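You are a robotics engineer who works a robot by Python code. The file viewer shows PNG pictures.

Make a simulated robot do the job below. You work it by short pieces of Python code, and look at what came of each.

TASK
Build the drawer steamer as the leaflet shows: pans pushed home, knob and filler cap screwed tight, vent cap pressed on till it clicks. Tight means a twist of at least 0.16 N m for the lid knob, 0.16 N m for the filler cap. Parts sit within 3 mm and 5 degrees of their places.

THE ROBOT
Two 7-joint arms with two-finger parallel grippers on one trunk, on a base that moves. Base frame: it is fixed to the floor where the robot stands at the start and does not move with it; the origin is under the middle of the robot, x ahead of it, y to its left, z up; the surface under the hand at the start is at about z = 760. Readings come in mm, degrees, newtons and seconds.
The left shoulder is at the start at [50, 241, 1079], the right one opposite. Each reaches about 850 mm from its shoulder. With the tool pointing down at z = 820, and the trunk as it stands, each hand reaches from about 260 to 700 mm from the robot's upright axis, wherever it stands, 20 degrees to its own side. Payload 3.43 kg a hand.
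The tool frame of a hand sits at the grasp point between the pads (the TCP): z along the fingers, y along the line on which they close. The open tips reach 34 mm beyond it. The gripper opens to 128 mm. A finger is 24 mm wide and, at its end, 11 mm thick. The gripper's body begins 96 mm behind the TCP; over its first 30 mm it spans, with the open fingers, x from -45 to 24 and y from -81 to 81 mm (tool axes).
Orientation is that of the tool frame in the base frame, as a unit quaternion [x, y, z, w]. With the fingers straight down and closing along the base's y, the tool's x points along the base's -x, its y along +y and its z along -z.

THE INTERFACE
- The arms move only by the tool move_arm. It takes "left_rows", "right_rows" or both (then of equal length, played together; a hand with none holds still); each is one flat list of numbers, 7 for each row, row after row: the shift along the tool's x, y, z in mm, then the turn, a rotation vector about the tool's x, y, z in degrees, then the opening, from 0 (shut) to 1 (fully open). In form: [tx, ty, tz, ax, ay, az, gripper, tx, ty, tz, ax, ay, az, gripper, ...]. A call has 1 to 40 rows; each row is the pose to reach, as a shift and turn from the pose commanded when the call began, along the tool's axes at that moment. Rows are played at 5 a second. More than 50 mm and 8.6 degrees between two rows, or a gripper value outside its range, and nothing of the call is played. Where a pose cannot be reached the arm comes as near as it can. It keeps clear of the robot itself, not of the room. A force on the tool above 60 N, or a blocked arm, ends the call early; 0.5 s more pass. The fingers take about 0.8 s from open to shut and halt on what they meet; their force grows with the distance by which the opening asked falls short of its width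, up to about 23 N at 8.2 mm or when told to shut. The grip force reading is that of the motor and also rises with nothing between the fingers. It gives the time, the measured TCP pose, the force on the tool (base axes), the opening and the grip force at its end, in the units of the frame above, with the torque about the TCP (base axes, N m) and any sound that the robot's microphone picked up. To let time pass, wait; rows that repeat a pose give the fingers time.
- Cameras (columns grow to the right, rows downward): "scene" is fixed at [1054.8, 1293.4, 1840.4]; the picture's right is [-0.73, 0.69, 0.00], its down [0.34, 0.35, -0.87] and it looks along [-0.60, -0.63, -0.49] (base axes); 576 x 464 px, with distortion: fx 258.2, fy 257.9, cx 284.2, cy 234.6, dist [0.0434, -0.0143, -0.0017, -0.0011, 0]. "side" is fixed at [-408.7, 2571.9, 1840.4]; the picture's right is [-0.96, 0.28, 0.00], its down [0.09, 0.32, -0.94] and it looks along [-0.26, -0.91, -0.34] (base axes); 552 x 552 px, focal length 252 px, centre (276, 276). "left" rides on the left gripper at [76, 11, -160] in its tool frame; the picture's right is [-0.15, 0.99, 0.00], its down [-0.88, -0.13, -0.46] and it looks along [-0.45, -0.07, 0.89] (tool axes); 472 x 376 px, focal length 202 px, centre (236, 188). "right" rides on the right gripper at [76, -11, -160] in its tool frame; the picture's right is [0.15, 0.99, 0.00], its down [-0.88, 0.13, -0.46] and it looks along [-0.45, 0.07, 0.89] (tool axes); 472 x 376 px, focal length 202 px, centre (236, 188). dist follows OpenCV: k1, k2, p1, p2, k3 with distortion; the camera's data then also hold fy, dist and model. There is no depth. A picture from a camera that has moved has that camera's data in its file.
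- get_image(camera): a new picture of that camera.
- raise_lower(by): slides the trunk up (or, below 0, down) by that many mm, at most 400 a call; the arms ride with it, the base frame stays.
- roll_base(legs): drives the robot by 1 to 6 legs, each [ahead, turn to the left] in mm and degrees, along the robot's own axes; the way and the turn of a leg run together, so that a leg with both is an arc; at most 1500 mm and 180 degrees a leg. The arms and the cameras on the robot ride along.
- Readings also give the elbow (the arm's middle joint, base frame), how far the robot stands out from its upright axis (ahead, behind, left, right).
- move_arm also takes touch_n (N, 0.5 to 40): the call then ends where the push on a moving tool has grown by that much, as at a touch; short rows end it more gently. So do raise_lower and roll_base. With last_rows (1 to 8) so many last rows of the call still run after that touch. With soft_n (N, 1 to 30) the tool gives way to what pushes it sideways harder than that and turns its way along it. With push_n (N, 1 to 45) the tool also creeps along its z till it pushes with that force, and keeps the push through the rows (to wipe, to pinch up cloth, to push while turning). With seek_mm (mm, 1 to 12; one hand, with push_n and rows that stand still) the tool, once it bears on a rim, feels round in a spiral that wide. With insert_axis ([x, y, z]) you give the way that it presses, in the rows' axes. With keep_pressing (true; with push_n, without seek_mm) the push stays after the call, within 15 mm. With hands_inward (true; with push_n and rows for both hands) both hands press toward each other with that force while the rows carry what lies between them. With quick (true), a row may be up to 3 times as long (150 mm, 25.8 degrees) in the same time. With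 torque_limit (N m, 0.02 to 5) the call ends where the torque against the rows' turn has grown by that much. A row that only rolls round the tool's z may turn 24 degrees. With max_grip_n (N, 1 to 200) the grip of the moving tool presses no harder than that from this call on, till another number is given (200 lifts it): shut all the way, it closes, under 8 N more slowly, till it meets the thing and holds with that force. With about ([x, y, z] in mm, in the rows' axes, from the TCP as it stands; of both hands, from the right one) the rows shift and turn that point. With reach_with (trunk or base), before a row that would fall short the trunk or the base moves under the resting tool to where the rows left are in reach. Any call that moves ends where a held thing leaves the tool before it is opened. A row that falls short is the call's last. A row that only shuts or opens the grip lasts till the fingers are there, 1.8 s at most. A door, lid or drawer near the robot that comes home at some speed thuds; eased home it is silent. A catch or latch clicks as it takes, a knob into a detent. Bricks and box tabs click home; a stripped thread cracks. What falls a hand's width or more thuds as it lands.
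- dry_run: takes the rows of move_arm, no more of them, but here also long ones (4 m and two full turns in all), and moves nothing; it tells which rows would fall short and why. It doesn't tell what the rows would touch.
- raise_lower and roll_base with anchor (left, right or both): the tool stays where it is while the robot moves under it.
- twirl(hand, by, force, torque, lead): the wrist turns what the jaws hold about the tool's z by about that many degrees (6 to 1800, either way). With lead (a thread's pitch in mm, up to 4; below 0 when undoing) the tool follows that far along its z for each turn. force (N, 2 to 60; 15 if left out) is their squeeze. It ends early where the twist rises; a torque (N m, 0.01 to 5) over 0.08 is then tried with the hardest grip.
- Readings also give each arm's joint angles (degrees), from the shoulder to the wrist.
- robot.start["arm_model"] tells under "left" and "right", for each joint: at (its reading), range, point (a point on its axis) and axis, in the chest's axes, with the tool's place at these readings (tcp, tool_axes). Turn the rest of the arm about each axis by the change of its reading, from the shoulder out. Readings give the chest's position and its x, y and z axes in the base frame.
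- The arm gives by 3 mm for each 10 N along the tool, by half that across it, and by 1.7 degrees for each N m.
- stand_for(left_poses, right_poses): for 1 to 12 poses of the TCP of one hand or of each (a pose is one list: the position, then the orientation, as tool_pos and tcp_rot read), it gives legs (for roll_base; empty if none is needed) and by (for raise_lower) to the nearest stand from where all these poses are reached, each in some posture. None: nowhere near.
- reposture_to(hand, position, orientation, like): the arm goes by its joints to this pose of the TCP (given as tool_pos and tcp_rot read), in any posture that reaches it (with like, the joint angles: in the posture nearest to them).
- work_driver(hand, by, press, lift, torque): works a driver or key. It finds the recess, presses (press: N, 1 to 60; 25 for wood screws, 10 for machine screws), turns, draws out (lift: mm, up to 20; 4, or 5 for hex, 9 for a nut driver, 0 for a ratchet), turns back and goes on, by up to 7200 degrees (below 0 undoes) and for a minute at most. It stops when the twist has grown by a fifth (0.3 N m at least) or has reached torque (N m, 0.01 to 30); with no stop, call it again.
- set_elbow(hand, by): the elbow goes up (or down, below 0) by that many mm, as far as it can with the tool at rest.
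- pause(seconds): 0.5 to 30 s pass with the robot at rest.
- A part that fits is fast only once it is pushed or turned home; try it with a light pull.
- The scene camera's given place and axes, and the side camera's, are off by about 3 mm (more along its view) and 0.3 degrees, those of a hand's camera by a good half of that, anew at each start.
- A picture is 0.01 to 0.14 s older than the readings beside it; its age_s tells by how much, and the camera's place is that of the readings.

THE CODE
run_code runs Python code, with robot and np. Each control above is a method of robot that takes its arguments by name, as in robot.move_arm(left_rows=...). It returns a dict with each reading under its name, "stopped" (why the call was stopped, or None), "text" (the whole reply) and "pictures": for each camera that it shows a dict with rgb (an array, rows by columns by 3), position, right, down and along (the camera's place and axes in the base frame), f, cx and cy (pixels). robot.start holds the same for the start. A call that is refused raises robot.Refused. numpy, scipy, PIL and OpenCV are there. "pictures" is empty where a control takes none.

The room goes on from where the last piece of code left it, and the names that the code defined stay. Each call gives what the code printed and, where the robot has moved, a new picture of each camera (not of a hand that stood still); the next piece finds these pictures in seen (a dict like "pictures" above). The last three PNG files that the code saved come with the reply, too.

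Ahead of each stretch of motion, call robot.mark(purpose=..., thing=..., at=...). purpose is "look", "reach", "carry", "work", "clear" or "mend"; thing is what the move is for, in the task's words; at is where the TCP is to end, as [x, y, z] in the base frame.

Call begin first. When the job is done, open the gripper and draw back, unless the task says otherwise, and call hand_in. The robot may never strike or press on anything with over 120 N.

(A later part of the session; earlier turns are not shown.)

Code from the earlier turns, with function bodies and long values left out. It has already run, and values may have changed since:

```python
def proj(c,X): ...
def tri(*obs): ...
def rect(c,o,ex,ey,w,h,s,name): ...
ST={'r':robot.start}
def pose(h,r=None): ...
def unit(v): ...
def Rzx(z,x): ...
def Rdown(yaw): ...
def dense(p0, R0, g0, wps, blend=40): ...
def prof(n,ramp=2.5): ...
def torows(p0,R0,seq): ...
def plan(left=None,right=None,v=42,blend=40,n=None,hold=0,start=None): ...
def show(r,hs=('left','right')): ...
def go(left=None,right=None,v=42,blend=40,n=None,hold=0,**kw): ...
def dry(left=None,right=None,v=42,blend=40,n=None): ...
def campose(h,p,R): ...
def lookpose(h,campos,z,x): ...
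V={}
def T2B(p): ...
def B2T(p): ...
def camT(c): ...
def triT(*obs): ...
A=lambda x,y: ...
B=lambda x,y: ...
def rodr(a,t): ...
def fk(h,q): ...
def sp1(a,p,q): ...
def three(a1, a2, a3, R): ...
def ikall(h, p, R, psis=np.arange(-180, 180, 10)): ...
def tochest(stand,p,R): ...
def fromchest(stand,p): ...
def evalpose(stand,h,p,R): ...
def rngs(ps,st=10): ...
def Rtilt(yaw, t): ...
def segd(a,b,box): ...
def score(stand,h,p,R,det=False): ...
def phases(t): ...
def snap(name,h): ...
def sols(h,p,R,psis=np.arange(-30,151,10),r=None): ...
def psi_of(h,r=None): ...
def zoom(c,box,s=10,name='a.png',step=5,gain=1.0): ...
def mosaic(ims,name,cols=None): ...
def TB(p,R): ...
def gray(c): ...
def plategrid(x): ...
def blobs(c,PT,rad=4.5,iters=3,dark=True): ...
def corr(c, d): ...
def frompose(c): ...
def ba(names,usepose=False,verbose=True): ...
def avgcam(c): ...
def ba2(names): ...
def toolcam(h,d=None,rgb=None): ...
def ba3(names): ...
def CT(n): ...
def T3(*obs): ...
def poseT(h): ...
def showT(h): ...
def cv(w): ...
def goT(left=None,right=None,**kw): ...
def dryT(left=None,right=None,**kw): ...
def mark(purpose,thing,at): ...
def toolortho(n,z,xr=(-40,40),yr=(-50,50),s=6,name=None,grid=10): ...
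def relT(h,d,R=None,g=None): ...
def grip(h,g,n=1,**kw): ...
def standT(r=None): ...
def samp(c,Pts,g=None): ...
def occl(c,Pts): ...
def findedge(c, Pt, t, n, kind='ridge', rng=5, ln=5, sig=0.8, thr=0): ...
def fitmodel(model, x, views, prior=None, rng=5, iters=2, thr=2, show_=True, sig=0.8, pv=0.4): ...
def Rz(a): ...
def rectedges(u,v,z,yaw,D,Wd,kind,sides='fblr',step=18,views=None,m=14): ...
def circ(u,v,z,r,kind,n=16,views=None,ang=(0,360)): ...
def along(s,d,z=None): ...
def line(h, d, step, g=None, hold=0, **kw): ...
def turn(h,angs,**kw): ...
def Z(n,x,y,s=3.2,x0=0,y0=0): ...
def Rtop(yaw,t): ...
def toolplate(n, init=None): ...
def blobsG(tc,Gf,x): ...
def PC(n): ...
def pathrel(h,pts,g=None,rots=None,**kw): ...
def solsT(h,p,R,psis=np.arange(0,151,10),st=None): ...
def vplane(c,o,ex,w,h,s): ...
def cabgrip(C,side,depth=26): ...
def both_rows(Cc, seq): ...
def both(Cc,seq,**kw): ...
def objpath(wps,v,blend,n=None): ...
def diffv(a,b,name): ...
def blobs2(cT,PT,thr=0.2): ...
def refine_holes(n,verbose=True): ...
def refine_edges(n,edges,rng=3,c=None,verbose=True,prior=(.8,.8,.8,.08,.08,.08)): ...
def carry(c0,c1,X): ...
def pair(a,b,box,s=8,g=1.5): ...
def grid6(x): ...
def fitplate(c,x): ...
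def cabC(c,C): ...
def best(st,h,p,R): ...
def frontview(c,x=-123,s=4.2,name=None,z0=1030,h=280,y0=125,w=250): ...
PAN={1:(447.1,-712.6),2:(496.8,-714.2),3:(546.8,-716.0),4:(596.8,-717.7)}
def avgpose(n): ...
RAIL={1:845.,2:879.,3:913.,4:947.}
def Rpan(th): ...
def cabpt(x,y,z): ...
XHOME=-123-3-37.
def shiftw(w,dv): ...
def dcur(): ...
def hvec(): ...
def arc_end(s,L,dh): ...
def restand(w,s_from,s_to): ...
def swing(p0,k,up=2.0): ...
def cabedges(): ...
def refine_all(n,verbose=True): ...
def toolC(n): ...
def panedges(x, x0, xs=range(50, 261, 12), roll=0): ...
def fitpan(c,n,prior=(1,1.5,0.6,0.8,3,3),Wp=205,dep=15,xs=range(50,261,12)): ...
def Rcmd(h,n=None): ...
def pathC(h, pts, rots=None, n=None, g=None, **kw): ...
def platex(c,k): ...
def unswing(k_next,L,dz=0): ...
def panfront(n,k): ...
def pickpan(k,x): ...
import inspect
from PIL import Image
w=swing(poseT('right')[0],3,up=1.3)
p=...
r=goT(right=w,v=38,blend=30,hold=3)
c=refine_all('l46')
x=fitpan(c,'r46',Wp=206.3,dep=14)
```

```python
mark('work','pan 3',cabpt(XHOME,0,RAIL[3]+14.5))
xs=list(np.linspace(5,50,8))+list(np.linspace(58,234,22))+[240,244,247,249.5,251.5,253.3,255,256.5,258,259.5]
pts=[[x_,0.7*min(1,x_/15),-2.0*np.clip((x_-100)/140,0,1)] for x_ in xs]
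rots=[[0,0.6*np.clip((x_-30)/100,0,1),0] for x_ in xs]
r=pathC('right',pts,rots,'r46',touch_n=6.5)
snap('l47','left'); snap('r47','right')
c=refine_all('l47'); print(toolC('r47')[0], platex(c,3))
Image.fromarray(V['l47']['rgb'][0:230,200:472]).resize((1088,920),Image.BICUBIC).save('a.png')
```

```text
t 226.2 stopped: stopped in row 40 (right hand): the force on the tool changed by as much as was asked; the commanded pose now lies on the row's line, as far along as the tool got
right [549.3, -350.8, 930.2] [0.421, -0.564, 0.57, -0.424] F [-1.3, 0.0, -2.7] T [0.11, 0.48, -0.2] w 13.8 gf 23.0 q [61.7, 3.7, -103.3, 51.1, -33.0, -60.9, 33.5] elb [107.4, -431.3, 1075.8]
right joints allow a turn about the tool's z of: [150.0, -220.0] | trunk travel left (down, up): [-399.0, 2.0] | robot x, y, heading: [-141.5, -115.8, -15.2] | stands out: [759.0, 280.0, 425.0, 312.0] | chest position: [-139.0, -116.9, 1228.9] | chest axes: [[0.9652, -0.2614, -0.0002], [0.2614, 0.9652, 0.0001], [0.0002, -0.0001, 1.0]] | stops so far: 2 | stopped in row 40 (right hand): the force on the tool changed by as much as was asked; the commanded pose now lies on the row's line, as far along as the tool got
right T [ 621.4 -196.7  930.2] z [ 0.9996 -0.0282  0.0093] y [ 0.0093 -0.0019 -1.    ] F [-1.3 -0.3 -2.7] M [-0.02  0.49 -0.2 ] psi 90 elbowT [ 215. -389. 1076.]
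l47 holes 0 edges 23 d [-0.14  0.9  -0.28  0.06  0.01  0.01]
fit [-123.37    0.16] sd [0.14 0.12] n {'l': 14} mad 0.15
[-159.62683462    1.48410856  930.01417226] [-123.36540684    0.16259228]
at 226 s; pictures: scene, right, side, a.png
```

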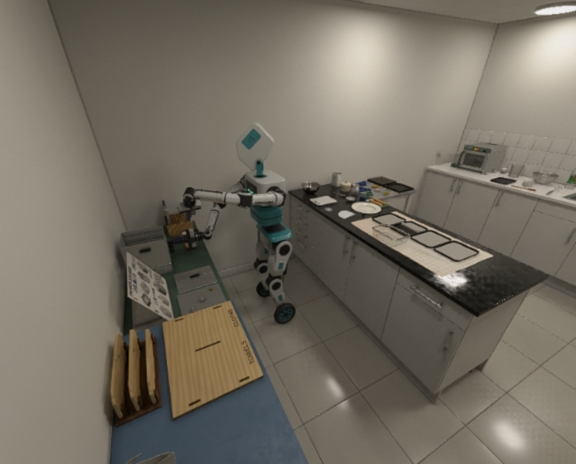

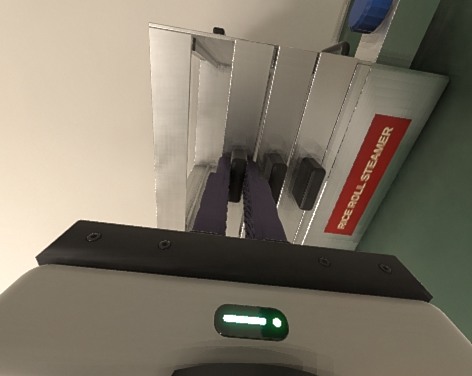

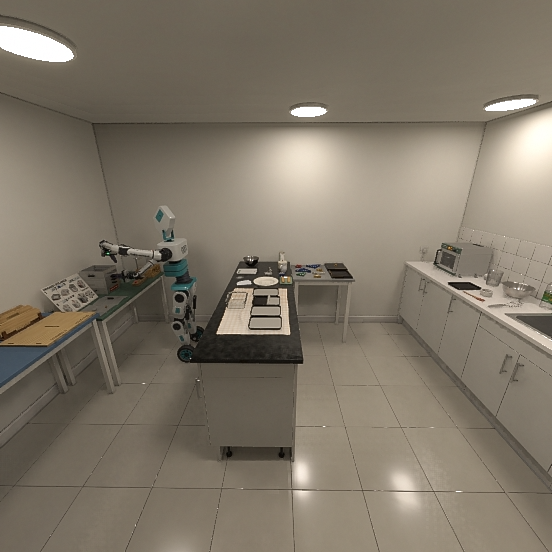

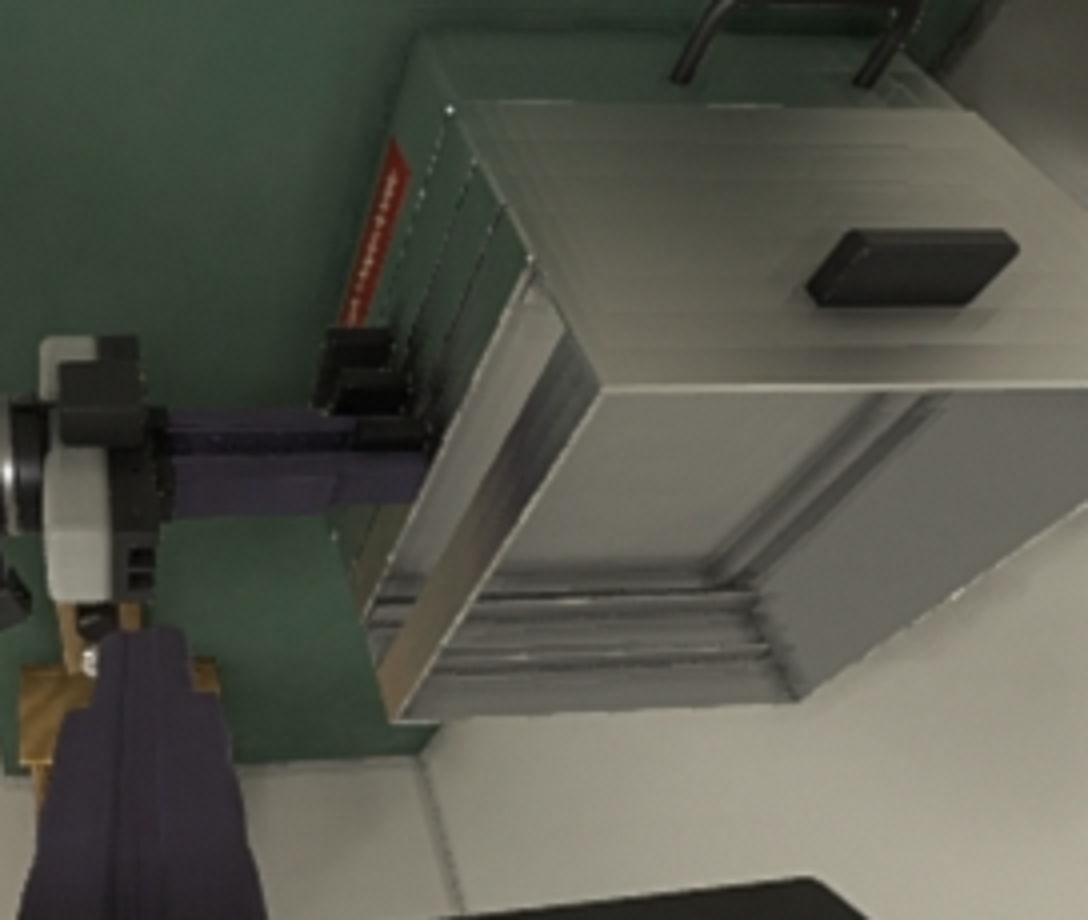

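```python
r=pathC('right',[[0,-0.5,-1.8]]*3,[[0,0.5,0]]*3,'r47',g=[0,0,22/128])
snap('l48','left'); snap('r48','right')
c=refine_all('l48'); print(toolC('r48')[0], platex(c,3))
L=221
w=unswing(4,L,0)
for a in w: print(np.round(a[0]))
print(dryT(right=w)['text'])
```

```text
t 228.1 stopped: None
right [547.0, -351.6, 930.2] [0.421, -0.566, 0.568, -0.424] F [-0.7, 0.2, -0.3] T [-0.03, -0.01, 0.01] w 21.7 gf 0.0 q [61.6, 3.9, -103.2, 51.3, -33.0, -60.8, 33.6] elb [106.9, -434.1, 1074.1]
right joints allow a turn about the tool's z of: [150.0, -220.0] | trunk travel left (down, up): [-399.0, 2.0] | robot x, y, heading: [-141.5, -115.8, -15.2] | stands out: [758.0, 280.0, 425.0, 313.0] | chest position: [-139.3, -116.8, 1228.9] | chest axes: [[0.9652, -0.2614, 0.0], [0.2614, 0.9652, 0.0], [0.0, 0.0, 1.0]] | stops so far: 2
right T [ 619.4 -198.   930.2] z [ 0.9996 -0.0282  0.0048] y [ 0.0048  0.0016 -1.    ] F [-0.7  0.  -0.3] M [-0.03 -0.02  0.01] psi 90 elbowT [ 216. -392. 1074.]
l48 holes 0 edges 24 d [-0.21  1.02 -0.28  0.08  0.02 -0.  ]
fit [-124.      0.11] sd [0.14 0.12] n {'l': 14} mad 0.16
[-161.33623405    0.41746969  929.07263395] [-123.99904912    0.10863681]
[ 557. -196.  930.]
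[ 470. -330. 1005.]
[ 405 -560 1090]
[ 376. -717. 1098.]
every row is in reach
every row is in reach
at 228 s; pictures: scene, right, side
```

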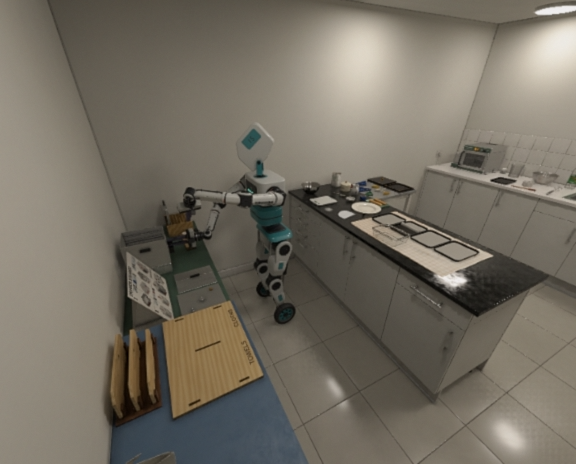

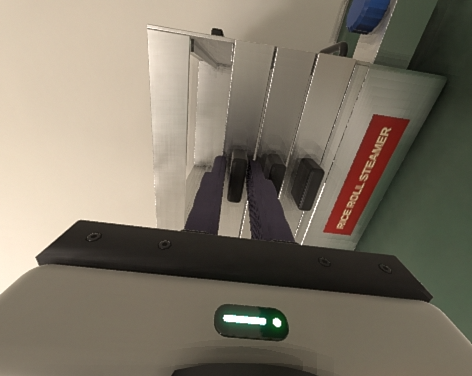

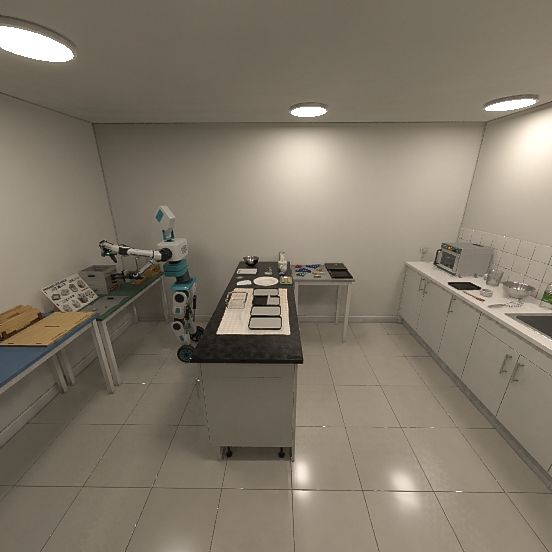

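```python
mark('clear','pan 3',w[0][0])
r=goT(right=w,v=46,blend=30)
assert r['stopped'] is None
mark('reach','pan 4',[PAN[4][0],PAN[4][1],1043.3])
L=PAN[4][0]+0.5-poseT('right')[0][0]
r=robot.roll_base(legs=[[float(L),0]]); ST['r']=r; show(r,['right']); showT('right'); print(standT())
```

```text
t 232.1 stopped: None
right [175.4, -786.1, 1098.1] [-0.594, 0.805, 0.001, 0.002] F [-0.5, 0.1, 0.5] T [-0.02, -0.02, -0.02] w 25.8 gf 0.1 q [98.0, 65.7, -80.8, 60.1, 84.8, -106.0, -94.0] elb [-88.7, -664.1, 1253.3]
right joints allow a turn about the tool's z of: [260.0, -70.0] | trunk travel left (down, up): [-399.0, 2.0] | robot x, y, heading: [-141.5, -115.8, -15.2] | stands out: [666.0, 280.0, 426.0, 667.0] | chest position: [-138.3, -115.5, 1229.6] | chest axes: [[0.9652, -0.2614, 0.0], [0.2614, 0.9652, 0.0], [0.0, 0.0, 1.0]] | stops so far: 2
right T [ 372.9 -713.9 1098.1] z [ 0.0009  0.0044 -1.    ] y [-0.9993  0.0376 -0.0008] F [-0.5 -0.   0.5] M [-0.01 -0.02 -0.02] psi 78 elbowT [  86. -664. 1253.]
t 234.2 stopped: None
right [389.3, -843.5, 1098.1] [-0.594, 0.805, 0.0, 0.001] F [0.0, -0.3, 0.6] T [0.01, 0.02, 0.0] w 25.8 gf 0.0 q [98.1, 65.7, -80.8, 60.2, 84.6, -105.8, -93.9] elb [124.7, -721.6, 1254.4]
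trunk travel left (down, up): [-401.0, 0.0] | robot x, y, heading: [72.9, -170.2, -15.0] | stands out: [667.0, 280.0, 426.0, 666.0] | chest position: [75.5, -174.3, 1229.9] | chest axes: [[0.9656, -0.2599, -0.0004], [0.2599, 0.9656, 0.0], [0.0003, -0.0001, 1.0]] | stops so far: 2
right T [ 594.3 -714.  1098.1] z [ 0.0012  0.0016 -1.    ] y [-0.9993  0.0376 -0.0012] F [ 0.1 -0.3  0.6] M [0.   0.02 0.  ] psi 78 elbowT [ 307. -665. 1254.]
[ 118.03955945 -148.82003362   -0.06465779 1229.9       ]
at 234 s; pictures: scene, right, left, side
```

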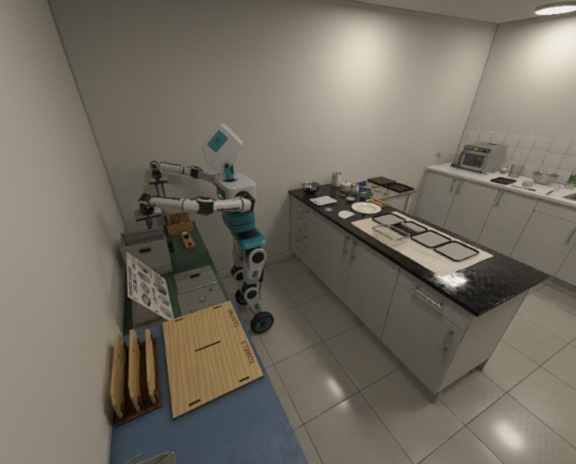

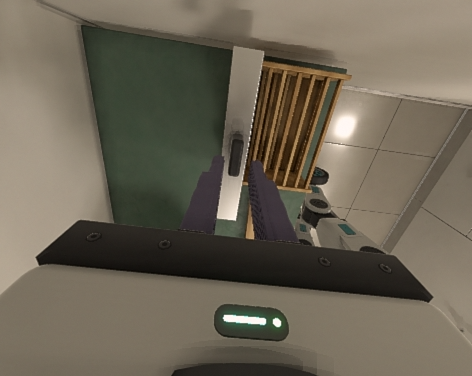

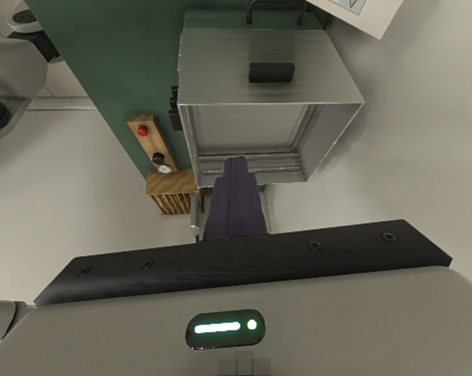

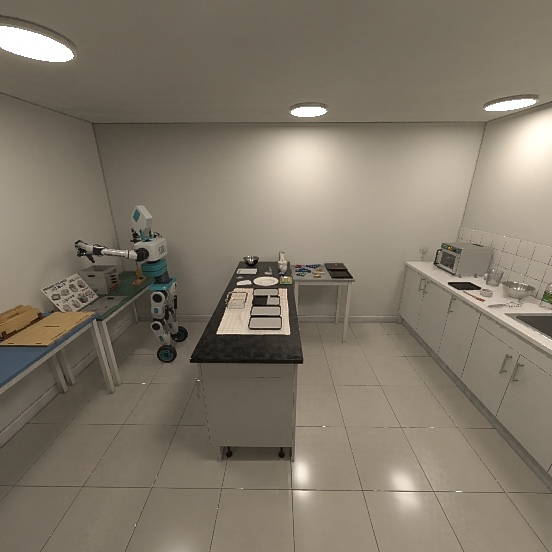

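```python
snap('r49','right'); snap('l49','left')
x=panfront('r49',4); print(x, poseT('right')[0], avgpose('r49')[0])
```

```text
fit [ 596.54 -716.6    -1.76] sd [0.12 0.23 0.09] n {'r': 23} mad 0.39
[ 596.54427712 -716.60367142   -1.7588165 ] [ 594.34878872 -714.00018022 1098.1       ] [ 595.03402604 -715.05824641 1097.53647032]
at 234 s; pictures: none, as the robot has not moved
```

```python
r=pickpan(4,x)
snap('r50','right')
Image.fromarray(V['r50']['rgb'][90:250,156:316]).resize((640,640),Image.BICUBIC).save('a.png')
```

```text
t 235.7 stopped: None
right [390.9, -847.5, 1044.7] [-0.597, 0.802, 0.001, 0.0] F [0.3, -0.5, 0.6] T [0.0, 0.04, 0.0] w 25.8 gf 0.0 q [90.9, 67.4, -81.0, 62.2, 85.8, -98.7, -93.9] elb [120.8, -723.3, 1235.1]
right joints allow a turn about the tool's z of: [260.0, -70.0] | trunk travel left (down, up): [-401.0, 0.0] | robot x, y, heading: [73.4, -170.3, -15.0] | stands out: [666.0, 280.0, 426.0, 669.0] | chest position: [75.6, -174.3, 1229.9] | chest axes: [[0.9656, -0.26, 0.0], [0.26, 0.9656, 0.0], [0.0, 0.0, 1.0]] | stops so far: 2
right T [ 596.9 -717.4 1044.7] z [-0.0016  0.0012 -1.    ] y [-0.9996  0.0292  0.0016] F [ 0.4 -0.4  0.6] M [-0.01  0.04  0.  ] psi 82 elbowT [ 304. -667. 1235.]
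at 236 s; pictures: scene, right, side, a.png
```

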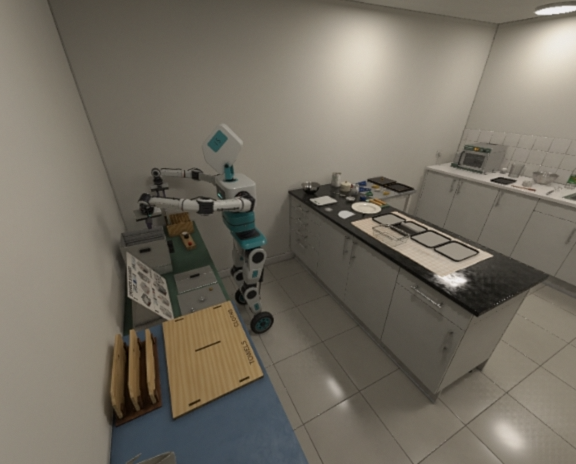

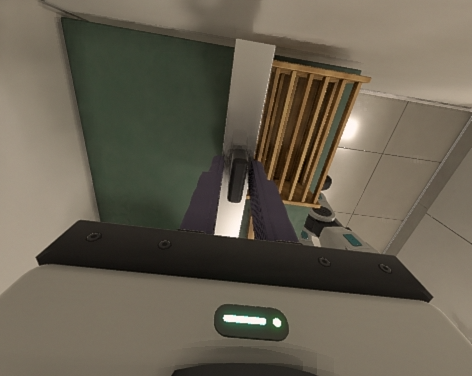

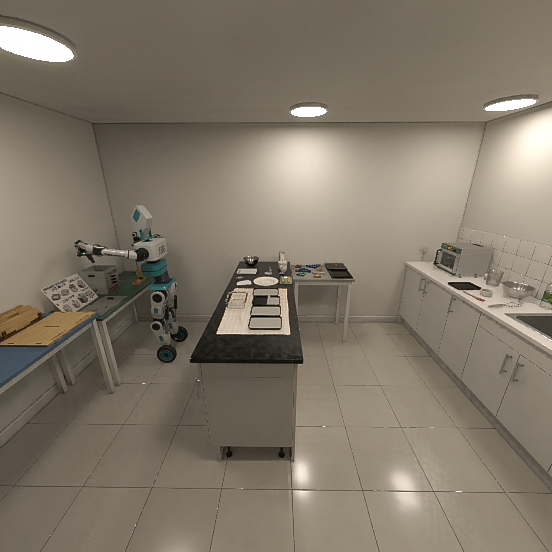

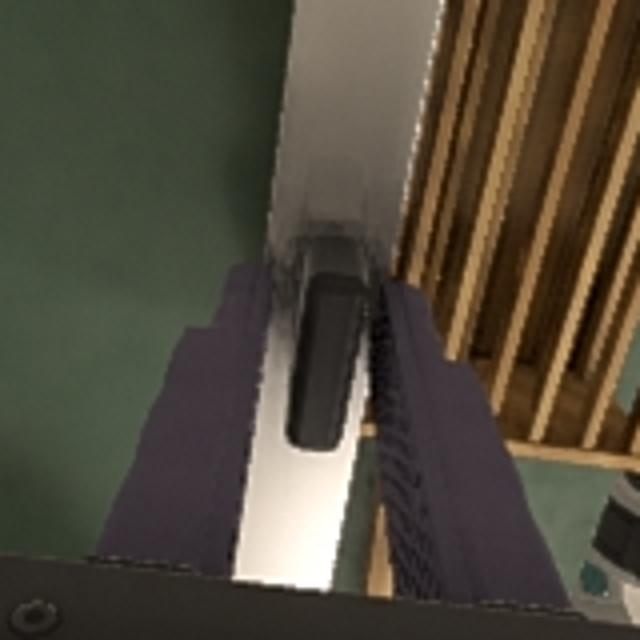

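```python
r=grip('right',0.)
assert 12<r['right_gripper_width']<15
mark('carry','pan 4',cabpt(XHOME,0,RAIL[4]+14.5))
p,R=poseT('right')
r=goT(right=[(p+[0,0,123],None,None)],v=25)
assert r['stopped'] is None and r['right_wrist_force'][2]<-1.5 and r['right_wrist_force'][2]>-6
r=robot.roll_base(legs=[[-222,0]]); ST['r']=r; show(r,['right']); print(standT())
w=swing(poseT('right')[0],4,up=1.3)
for p,R in w: print(np.round(p))
print(dryT(right=w+[(cabpt(XHOME+5,0,RAIL[4]+14.5),Rpan(90))])['text'])
```

```text
t 236.7 stopped: None
right [390.8, -847.4, 1044.5] [-0.597, 0.803, 0.001, 0.0] F [0.6, -0.3, 0.7] T [0.02, -0.02, 0.01] w 13.7 gf 23.2 q [90.8, 67.4, -81.0, 62.2, 85.8, -98.8, -93.8] elb [120.8, -723.3, 1235.1]
right joints allow a turn about the tool's z of: [260.0, -70.0] | trunk travel left (down, up): [-401.0, 0.0] | robot x, y, heading: [73.4, -170.3, -15.0] | stands out: [666.0, 280.0, 426.0, 669.0] | chest position: [75.6, -174.3, 1229.9] | chest axes: [[0.9656, -0.26, 0.0], [0.26, 0.9656, 0.0], [0.0, 0.0, 1.0]] | stops so far: 2
right T [ 596.8 -717.4 1044.5] z [-0.0016  0.0012 -1.    ] y [-0.9995  0.0304  0.0016] F [ 0.7 -0.1  0.7] M [ 0.02 -0.01  0.01] psi 82 elbowT [ 304. -667. 1235.]
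t 238.6 stopped: None
right [390.4, -846.6, 1165.3] [-0.597, 0.802, 0.0, 0.001] F [0.6, 0.2, -3.4] T [0.04, -0.02, -0.01] w 13.7 gf 23.3 q [105.4, 60.5, -78.2, 51.9, 80.1, -114.4, -98.3] elb [149.9, -711.9, 1282.3]
right joints allow a turn about the tool's z of: [270.0, -70.0] | trunk travel left (down, up): [-401.0, 0.0] | robot x, y, heading: [73.4, -170.3, -15.0] | stands out: [667.0, 280.0, 426.0, 669.0] | chest position: [73.9, -174.2, 1231.8] | chest axes: [[0.9656, -0.26, -0.0003], [0.26, 0.9656, 0.0004], [0.0002, -0.0004, 1.0]] | stops so far: 2
right T [ 596.2 -716.7 1165.3] z [ 0.0012  0.0016 -1.    ] y [-0.9996  0.0292 -0.0012] F [ 0.5  0.3 -3.4] M [ 0.04 -0.01 -0.01] psi 70 elbowT [ 329. -649. 1282.]
t 240.7 stopped: None
right [182.1, -790.7, 1167.0] [-0.598, 0.802, 0.0, 0.001] F [-0.4, -0.6, -3.5] T [0.03, -0.01, 0.0] w 13.7 gf 23.0 q [105.4, 60.5, -78.2, 51.9, 80.1, -114.3, -98.3] elb [-58.7, -655.8, 1281.5]
trunk travel left (down, up): [-404.0, -2.0] | robot x, y, heading: [-137.0, -119.6, -15.1] | stands out: [667.0, 280.0, 426.0, 669.0] | chest position: [-135.2, -118.0, 1233.7] | chest axes: [[0.9661, -0.2582, -0.0006], [0.2582, 0.9661, 0.0003], [0.0005, -0.0005, 1.0]] | stops so far: 2
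[-100.05252439 -148.9715824     0.03684267 1233.7       ]
[ 415. -440. 1159.]
[ 405. -340. 1122.]
[ 380. -250. 1075.]
[ 364. -200. 1019.]
[ 363. -190.  966.]
every row is in reach
every row is in reach
at 241 s; pictures: scene, right, left, side
```

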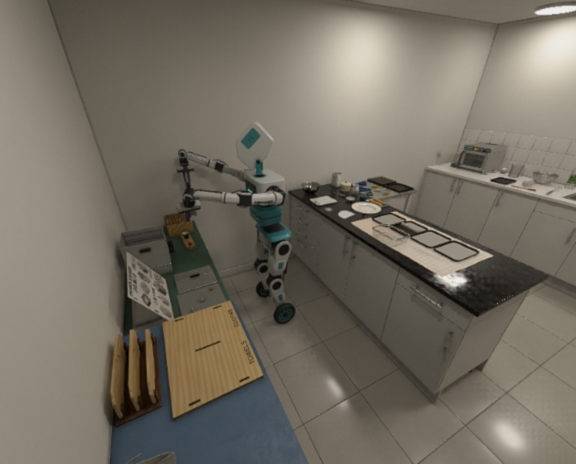

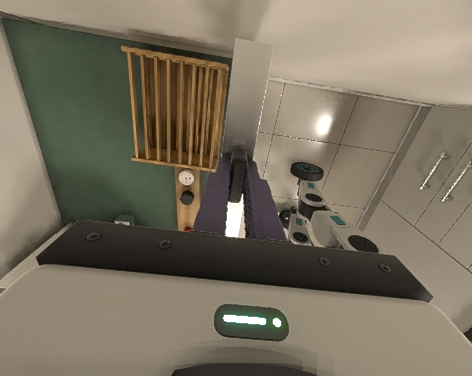

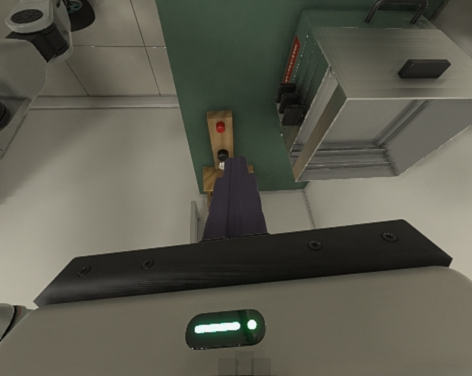

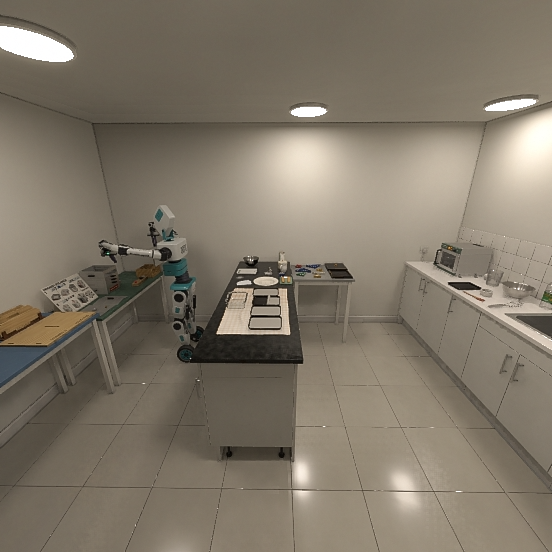

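```python
r=goT(right=w,v=38,blend=30,hold=3)
snap('l51','left'); snap('r51','right')
c=refine_all('l51'); x=fitpan(c,'r51',Wp=206.3,dep=14); print(x, RAIL[4]); print(platex(c,3))
Image.fromarray(V['l51']['rgb'][0:230,100:472]).resize((1116,690),Image.BICUBIC).save('a.png')
```

```text
t 246.2 stopped: None
right [300.9, -277.3, 965.0] [0.419, -0.566, 0.569, -0.424] F [0.8, -0.1, -4.1] T [0.13, 0.45, -0.01] w 13.7 gf 23.0 q [60.6, 14.6, -118.2, 110.0, -34.3, -110.8, 20.5] elb [87.3, -488.8, 1075.2]
right joints allow a turn about the tool's z of: [180.0, -200.0] | trunk travel left (down, up): [-404.0, -2.0] | robot x, y, heading: [-137.3, -119.6, -15.1] | stands out: [667.0, 280.0, 426.0, 364.0] | chest position: [-135.6, -117.6, 1233.7] | chest axes: [[0.9661, -0.2582, -0.0004], [0.2582, 0.9661, 0.0], [0.0003, -0.0001, 1.0]] | stops so far: 2
right T [ 362.4 -190.   965. ] z [ 0.9995 -0.0313  0.0076] y [ 0.0077  0.0029 -1.    ] F [ 0.8  0.1 -4.1] M [ 0.01  0.47 -0.01] psi 84 elbowT [ 211. -450. 1075.]
l51 holes 0 edges 26 d [-0.64  1.19 -0.16  0.07  0.02 -0.02]
fit [ -1.15 965.01   0.45   1.14 205.41  14.2 ] sd [0.95 1.09 0.37 0.54 1.19 0.29] n {'l': 37} mad 0.12
tool [-417.5   -0.8  964.7] yaw 0.04 pitch 0.43 roll 0.15 | far end: y 1.0 bottom z 956.2 | near end y -0.9 bottom z 951.5
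[ -1.15356138 965.00712292   0.44833476   1.13897753 205.41378741  14.20172478] 947.0
fit [-123.85    0.09] sd [0.15 0.13] n {'l': 14} mad 0.18
[-123.84629243    0.08669062]
at 246 s; pictures: scene, right, side, a.png
```

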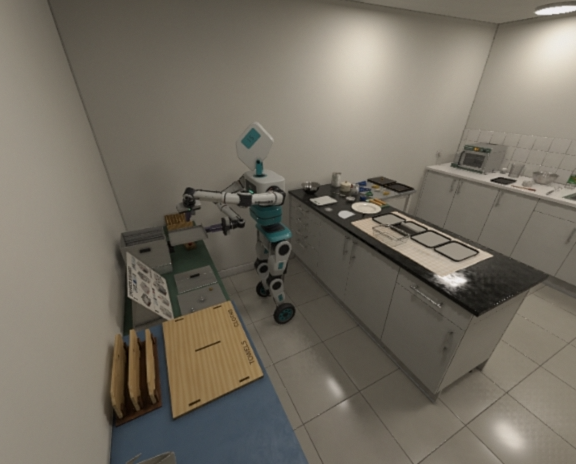

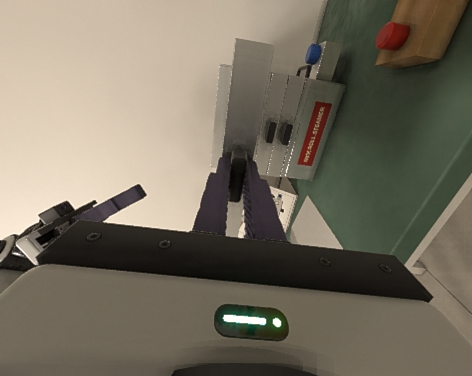

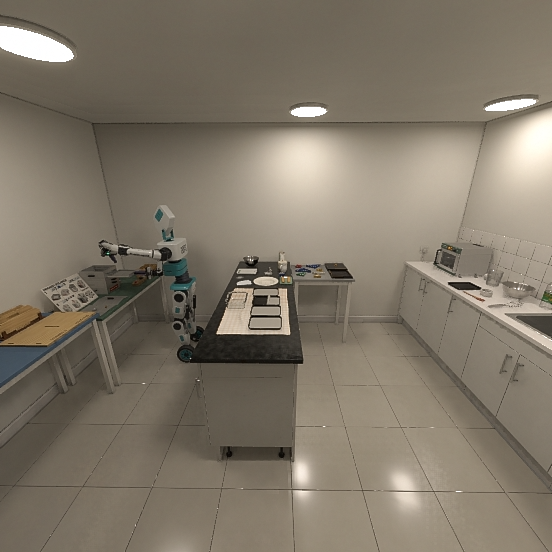

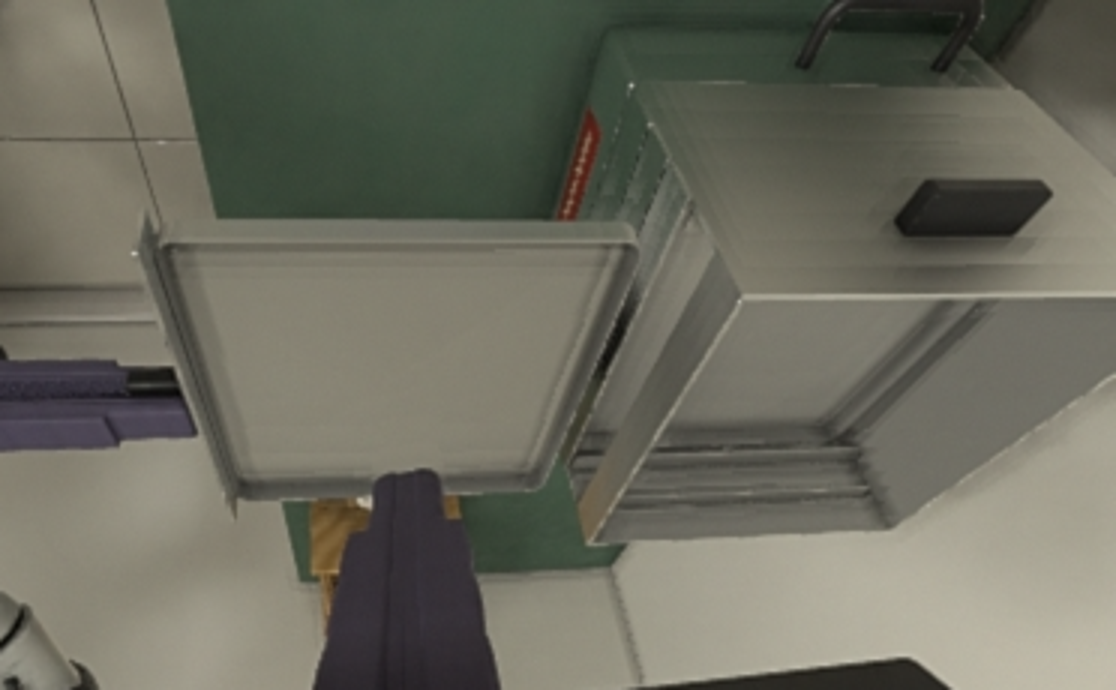

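```python
mark('work','pan 4',cabpt(XHOME,0,RAIL[4]+14.5))
xs=list(np.linspace(5,50,8))+list(np.linspace(58,236,22))+[242,246,249,251.5,253.5,255.3,257,258.5,260,261.5]
pts=[[x_,0.8*min(1,x_/15)-0.6*np.clip((x_-100)/140,0,1),1.0*min(1,x_/15)-3.0*np.clip((x_-100)/140,0,1)] for x_ in xs]
rots=[[0,0.7*np.clip((x_-30)/100,0,1),0] for x_ in xs]
r=pathC('right',pts,rots,'r51',touch_n=6.5)
snap('l52','left'); snap('r52','right')
c=refine_all('l52'); print(toolC('r52')[0], platex(c,4))
Image.fromarray(V['l52']['rgb'][0:230,200:472]).resize((1088,920),Image.BICUBIC).save('a.png')
```

```text
t 258.5 stopped: stopped in row 40 (right hand): the force on the tool changed by as much as was asked; the commanded pose now lies on the row's line, as far along as the tool got
right [547.4, -351.2, 962.6] [0.419, -0.564, 0.572, -0.424] F [-2.2, 0.7, -1.3] T [0.11, 0.39, 0.05] w 13.7 gf 23.3 q [64.7, 7.3, -102.8, 59.3, -29.9, -63.7, 29.4] elb [111.6, -455.8, 1094.8]
right joints allow a turn about the tool's z of: [160.0, -220.0] | trunk travel left (down, up): [-402.0, -1.0] | robot x, y, heading: [-137.2, -119.6, -15.1] | stands out: [756.0, 280.0, 426.0, 331.0] | chest position: [-134.9, -116.8, 1230.0] | chest axes: [[0.9661, -0.2581, -0.0001], [0.2581, 0.9661, 0.0001], [0.0, -0.0001, 1.0]] | stops so far: 2 | stopped in row 40 (right hand): the force on the tool changed by as much as was asked; the commanded pose now lies on the row's line, as far along as the tool got
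right T [ 619.6 -197.6  962.6] z [ 0.9994 -0.0322  0.0133] y [ 0.0133 -0.0015 -0.9999] F [-2.3  0.1 -1.3] M [0.01 0.41 0.05] psi 90 elbowT [ 226. -411. 1095.]
l52 holes 0 edges 25 d [-0.19  1.06 -0.29  0.06  0.04 -0.01]
fit [-123.12    1.7 ] sd [0.19 0.16] n {'l': 13} mad 0.36
[-160.54496121    0.13032104  961.82663116] [-123.12004681    1.69937214]
at 258 s; pictures: scene, right, side, a.png
```

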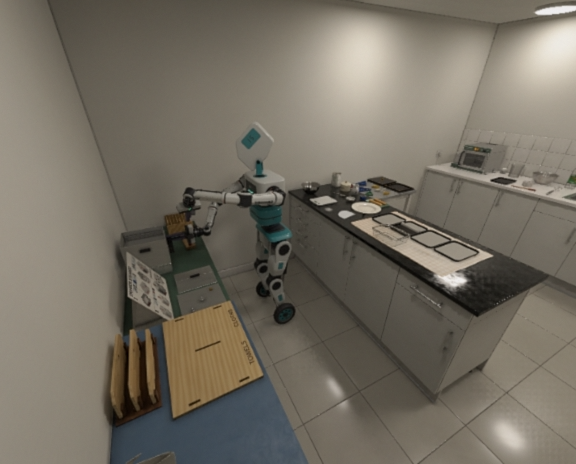

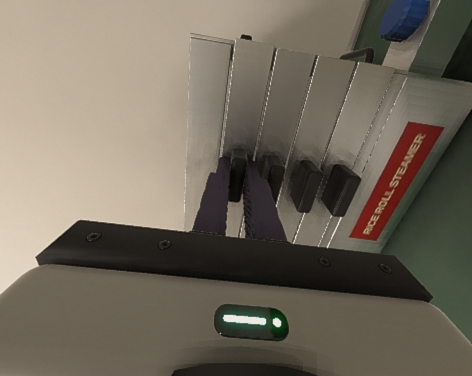

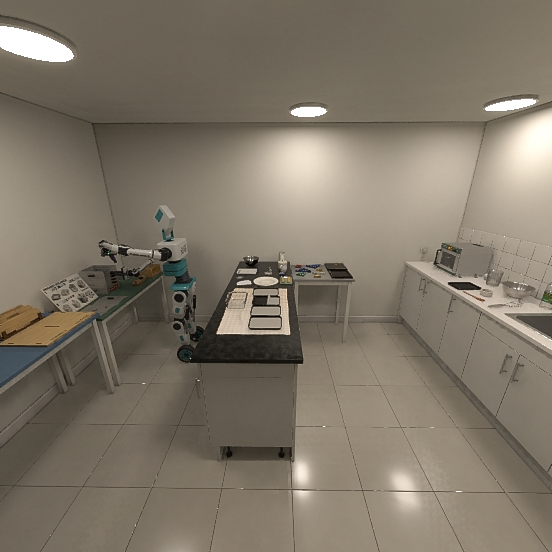

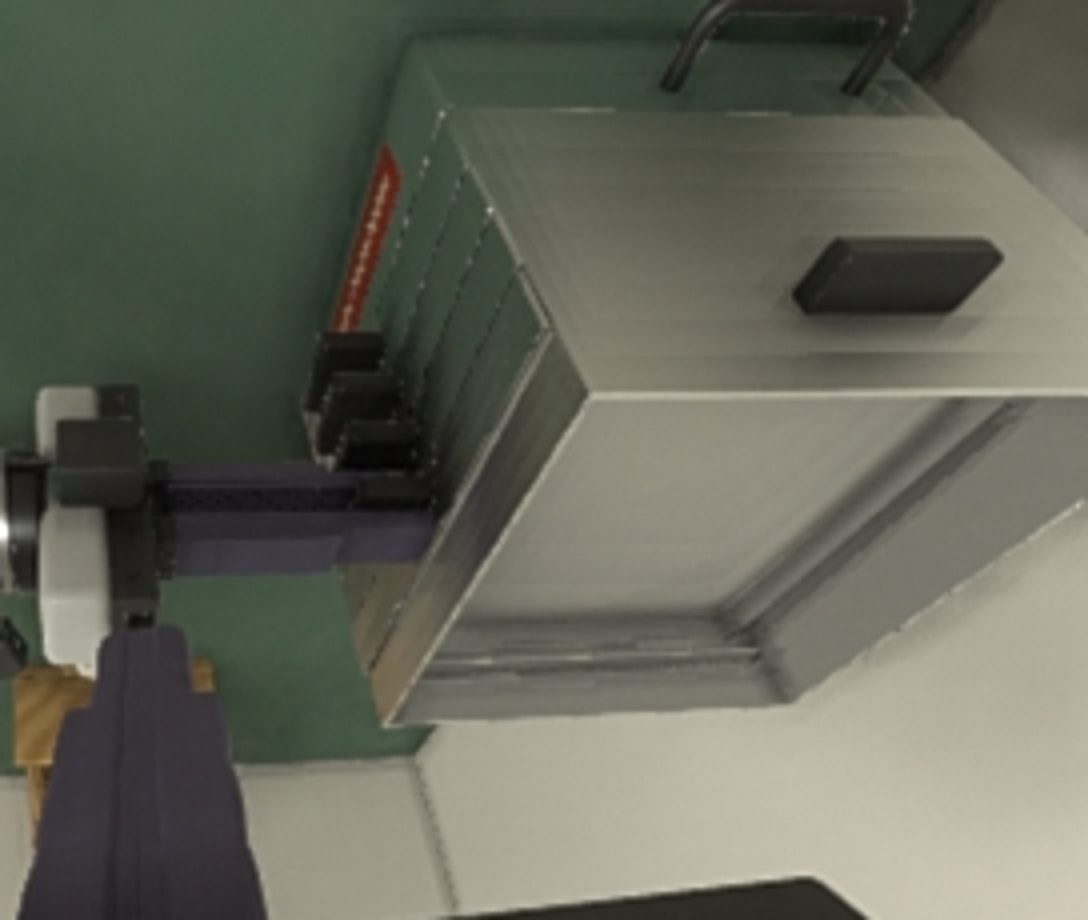

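```python
r=pathC('right',[[0,0,-0.8]]*3,[[0,0.6,0]]*3,'r52',g=[0,0,22/128])
snap('l53','left'); snap('r53','right')
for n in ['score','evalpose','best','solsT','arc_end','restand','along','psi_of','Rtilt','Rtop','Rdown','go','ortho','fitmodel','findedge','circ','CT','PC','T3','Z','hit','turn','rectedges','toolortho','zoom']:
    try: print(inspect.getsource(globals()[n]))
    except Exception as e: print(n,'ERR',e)
```

```text
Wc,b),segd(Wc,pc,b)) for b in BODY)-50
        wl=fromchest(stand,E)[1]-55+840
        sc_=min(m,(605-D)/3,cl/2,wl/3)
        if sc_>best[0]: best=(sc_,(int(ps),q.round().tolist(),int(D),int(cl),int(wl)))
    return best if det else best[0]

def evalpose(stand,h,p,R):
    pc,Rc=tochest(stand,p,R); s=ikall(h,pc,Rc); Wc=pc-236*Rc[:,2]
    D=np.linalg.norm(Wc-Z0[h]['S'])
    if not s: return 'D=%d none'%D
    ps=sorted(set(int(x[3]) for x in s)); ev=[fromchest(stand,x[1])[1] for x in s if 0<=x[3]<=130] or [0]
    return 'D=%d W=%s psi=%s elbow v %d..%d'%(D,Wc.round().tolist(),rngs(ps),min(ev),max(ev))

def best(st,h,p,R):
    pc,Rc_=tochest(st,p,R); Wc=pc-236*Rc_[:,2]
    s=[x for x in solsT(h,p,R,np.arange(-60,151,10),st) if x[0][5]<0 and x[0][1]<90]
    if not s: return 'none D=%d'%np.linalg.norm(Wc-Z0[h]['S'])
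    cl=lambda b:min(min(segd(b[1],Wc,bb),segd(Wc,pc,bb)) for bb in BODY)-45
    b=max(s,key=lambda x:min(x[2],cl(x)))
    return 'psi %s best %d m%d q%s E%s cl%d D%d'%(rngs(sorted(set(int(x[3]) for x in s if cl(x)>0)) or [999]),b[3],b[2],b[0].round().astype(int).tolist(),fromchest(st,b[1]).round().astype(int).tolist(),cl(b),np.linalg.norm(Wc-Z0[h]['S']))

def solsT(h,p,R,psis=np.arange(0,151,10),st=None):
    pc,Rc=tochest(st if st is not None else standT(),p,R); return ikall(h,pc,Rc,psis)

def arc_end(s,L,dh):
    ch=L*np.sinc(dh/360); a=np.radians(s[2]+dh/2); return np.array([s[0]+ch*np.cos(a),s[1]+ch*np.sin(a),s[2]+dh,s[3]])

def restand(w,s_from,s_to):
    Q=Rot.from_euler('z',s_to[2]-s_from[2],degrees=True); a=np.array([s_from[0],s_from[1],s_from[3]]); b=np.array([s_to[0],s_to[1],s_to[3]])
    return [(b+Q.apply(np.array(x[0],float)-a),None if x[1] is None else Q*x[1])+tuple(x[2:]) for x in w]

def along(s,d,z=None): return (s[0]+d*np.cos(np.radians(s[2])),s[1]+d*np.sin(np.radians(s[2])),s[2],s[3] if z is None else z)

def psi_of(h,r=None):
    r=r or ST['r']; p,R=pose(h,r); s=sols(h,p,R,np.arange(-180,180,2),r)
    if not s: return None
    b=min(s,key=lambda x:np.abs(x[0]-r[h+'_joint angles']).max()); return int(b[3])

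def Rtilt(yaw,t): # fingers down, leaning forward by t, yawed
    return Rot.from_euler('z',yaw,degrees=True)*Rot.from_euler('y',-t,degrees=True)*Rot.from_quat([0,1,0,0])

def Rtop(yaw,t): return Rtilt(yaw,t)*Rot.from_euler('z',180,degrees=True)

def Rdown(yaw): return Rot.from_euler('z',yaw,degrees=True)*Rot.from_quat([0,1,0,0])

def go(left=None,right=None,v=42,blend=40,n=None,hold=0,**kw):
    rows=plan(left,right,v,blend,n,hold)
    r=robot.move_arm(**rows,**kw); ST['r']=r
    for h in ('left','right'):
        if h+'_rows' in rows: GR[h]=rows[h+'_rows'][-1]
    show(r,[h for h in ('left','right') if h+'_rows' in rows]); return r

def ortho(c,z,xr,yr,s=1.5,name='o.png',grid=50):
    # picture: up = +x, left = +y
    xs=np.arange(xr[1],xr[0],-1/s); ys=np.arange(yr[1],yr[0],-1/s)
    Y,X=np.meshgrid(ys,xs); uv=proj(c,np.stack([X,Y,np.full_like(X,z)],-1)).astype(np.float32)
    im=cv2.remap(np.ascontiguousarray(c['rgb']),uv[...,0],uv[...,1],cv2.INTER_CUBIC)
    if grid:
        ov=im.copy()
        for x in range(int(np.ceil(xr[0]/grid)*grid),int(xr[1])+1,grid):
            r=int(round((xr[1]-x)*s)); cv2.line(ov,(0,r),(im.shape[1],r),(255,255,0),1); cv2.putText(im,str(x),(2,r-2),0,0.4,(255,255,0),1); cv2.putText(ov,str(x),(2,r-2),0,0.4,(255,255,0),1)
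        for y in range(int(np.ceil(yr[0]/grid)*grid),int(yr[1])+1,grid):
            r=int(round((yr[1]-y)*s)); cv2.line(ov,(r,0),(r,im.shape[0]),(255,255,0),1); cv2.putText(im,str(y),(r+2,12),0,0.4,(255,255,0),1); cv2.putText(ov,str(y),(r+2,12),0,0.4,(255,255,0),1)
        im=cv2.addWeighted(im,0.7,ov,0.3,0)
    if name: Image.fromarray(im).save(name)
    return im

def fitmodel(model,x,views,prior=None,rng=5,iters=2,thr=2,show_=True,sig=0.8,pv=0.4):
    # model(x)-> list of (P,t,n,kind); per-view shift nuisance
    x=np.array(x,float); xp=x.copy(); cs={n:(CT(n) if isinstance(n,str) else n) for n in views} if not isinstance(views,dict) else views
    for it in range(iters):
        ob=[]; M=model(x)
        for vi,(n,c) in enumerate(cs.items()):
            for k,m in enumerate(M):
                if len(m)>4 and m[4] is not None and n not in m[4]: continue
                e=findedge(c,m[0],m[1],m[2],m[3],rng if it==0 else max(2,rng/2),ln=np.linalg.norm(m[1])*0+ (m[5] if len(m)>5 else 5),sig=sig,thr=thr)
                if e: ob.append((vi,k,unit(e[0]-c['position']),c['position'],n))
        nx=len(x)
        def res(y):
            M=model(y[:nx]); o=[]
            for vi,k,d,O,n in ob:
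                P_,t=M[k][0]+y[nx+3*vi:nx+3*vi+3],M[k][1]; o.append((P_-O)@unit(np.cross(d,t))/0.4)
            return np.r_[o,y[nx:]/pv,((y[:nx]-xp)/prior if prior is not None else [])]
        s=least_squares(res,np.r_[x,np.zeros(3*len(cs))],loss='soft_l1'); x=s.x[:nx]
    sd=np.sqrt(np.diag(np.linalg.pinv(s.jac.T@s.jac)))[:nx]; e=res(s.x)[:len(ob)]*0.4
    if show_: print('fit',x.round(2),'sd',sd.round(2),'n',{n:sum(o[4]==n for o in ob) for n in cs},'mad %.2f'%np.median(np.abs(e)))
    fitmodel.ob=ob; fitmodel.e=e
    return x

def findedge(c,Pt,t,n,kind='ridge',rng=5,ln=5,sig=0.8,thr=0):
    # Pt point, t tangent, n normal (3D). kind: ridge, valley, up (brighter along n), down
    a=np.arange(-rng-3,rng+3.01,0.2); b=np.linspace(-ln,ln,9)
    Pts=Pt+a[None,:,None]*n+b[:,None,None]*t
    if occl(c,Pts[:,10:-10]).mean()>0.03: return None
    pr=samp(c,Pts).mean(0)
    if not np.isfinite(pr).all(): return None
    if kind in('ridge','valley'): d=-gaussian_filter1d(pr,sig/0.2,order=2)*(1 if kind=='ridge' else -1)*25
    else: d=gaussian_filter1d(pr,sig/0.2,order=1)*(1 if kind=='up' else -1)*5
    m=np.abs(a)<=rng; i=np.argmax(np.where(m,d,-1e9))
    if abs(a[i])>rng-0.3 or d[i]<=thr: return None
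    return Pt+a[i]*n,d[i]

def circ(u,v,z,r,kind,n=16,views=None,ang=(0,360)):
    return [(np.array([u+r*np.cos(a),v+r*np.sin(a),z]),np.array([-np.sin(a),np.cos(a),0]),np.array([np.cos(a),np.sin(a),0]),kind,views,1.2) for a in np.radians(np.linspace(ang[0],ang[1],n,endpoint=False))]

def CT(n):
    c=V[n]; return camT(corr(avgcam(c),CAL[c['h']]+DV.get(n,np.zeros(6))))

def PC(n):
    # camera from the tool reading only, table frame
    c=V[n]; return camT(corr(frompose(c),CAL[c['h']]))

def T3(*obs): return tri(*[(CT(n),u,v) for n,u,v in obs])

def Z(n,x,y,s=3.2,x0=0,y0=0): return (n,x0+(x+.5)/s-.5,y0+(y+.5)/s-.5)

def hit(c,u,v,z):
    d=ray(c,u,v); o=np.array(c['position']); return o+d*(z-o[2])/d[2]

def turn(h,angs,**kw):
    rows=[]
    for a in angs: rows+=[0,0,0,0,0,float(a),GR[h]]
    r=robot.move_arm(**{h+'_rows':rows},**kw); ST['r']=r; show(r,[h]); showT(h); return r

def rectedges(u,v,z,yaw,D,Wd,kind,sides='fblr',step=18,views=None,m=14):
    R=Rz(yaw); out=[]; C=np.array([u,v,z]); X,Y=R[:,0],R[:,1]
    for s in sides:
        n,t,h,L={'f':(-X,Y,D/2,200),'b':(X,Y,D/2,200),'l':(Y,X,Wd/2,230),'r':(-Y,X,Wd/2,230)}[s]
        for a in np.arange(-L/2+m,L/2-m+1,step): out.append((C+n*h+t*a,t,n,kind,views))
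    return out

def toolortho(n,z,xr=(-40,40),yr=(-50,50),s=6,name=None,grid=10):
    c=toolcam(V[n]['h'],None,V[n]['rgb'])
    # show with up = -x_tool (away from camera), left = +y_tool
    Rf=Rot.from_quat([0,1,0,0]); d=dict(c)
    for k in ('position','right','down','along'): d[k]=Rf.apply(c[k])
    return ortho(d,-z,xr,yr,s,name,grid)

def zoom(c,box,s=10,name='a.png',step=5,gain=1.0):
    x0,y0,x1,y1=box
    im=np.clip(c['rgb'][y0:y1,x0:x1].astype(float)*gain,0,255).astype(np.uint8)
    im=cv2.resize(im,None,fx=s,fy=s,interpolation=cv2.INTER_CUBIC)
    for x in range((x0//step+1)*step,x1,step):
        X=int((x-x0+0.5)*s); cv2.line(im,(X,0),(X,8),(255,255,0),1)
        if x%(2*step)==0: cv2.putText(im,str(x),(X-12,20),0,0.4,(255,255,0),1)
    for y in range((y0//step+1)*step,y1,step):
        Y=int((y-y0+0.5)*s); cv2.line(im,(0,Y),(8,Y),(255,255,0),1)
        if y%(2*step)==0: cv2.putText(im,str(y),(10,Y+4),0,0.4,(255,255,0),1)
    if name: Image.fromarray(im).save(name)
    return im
at 260 s; pictures: scene, right, side
```

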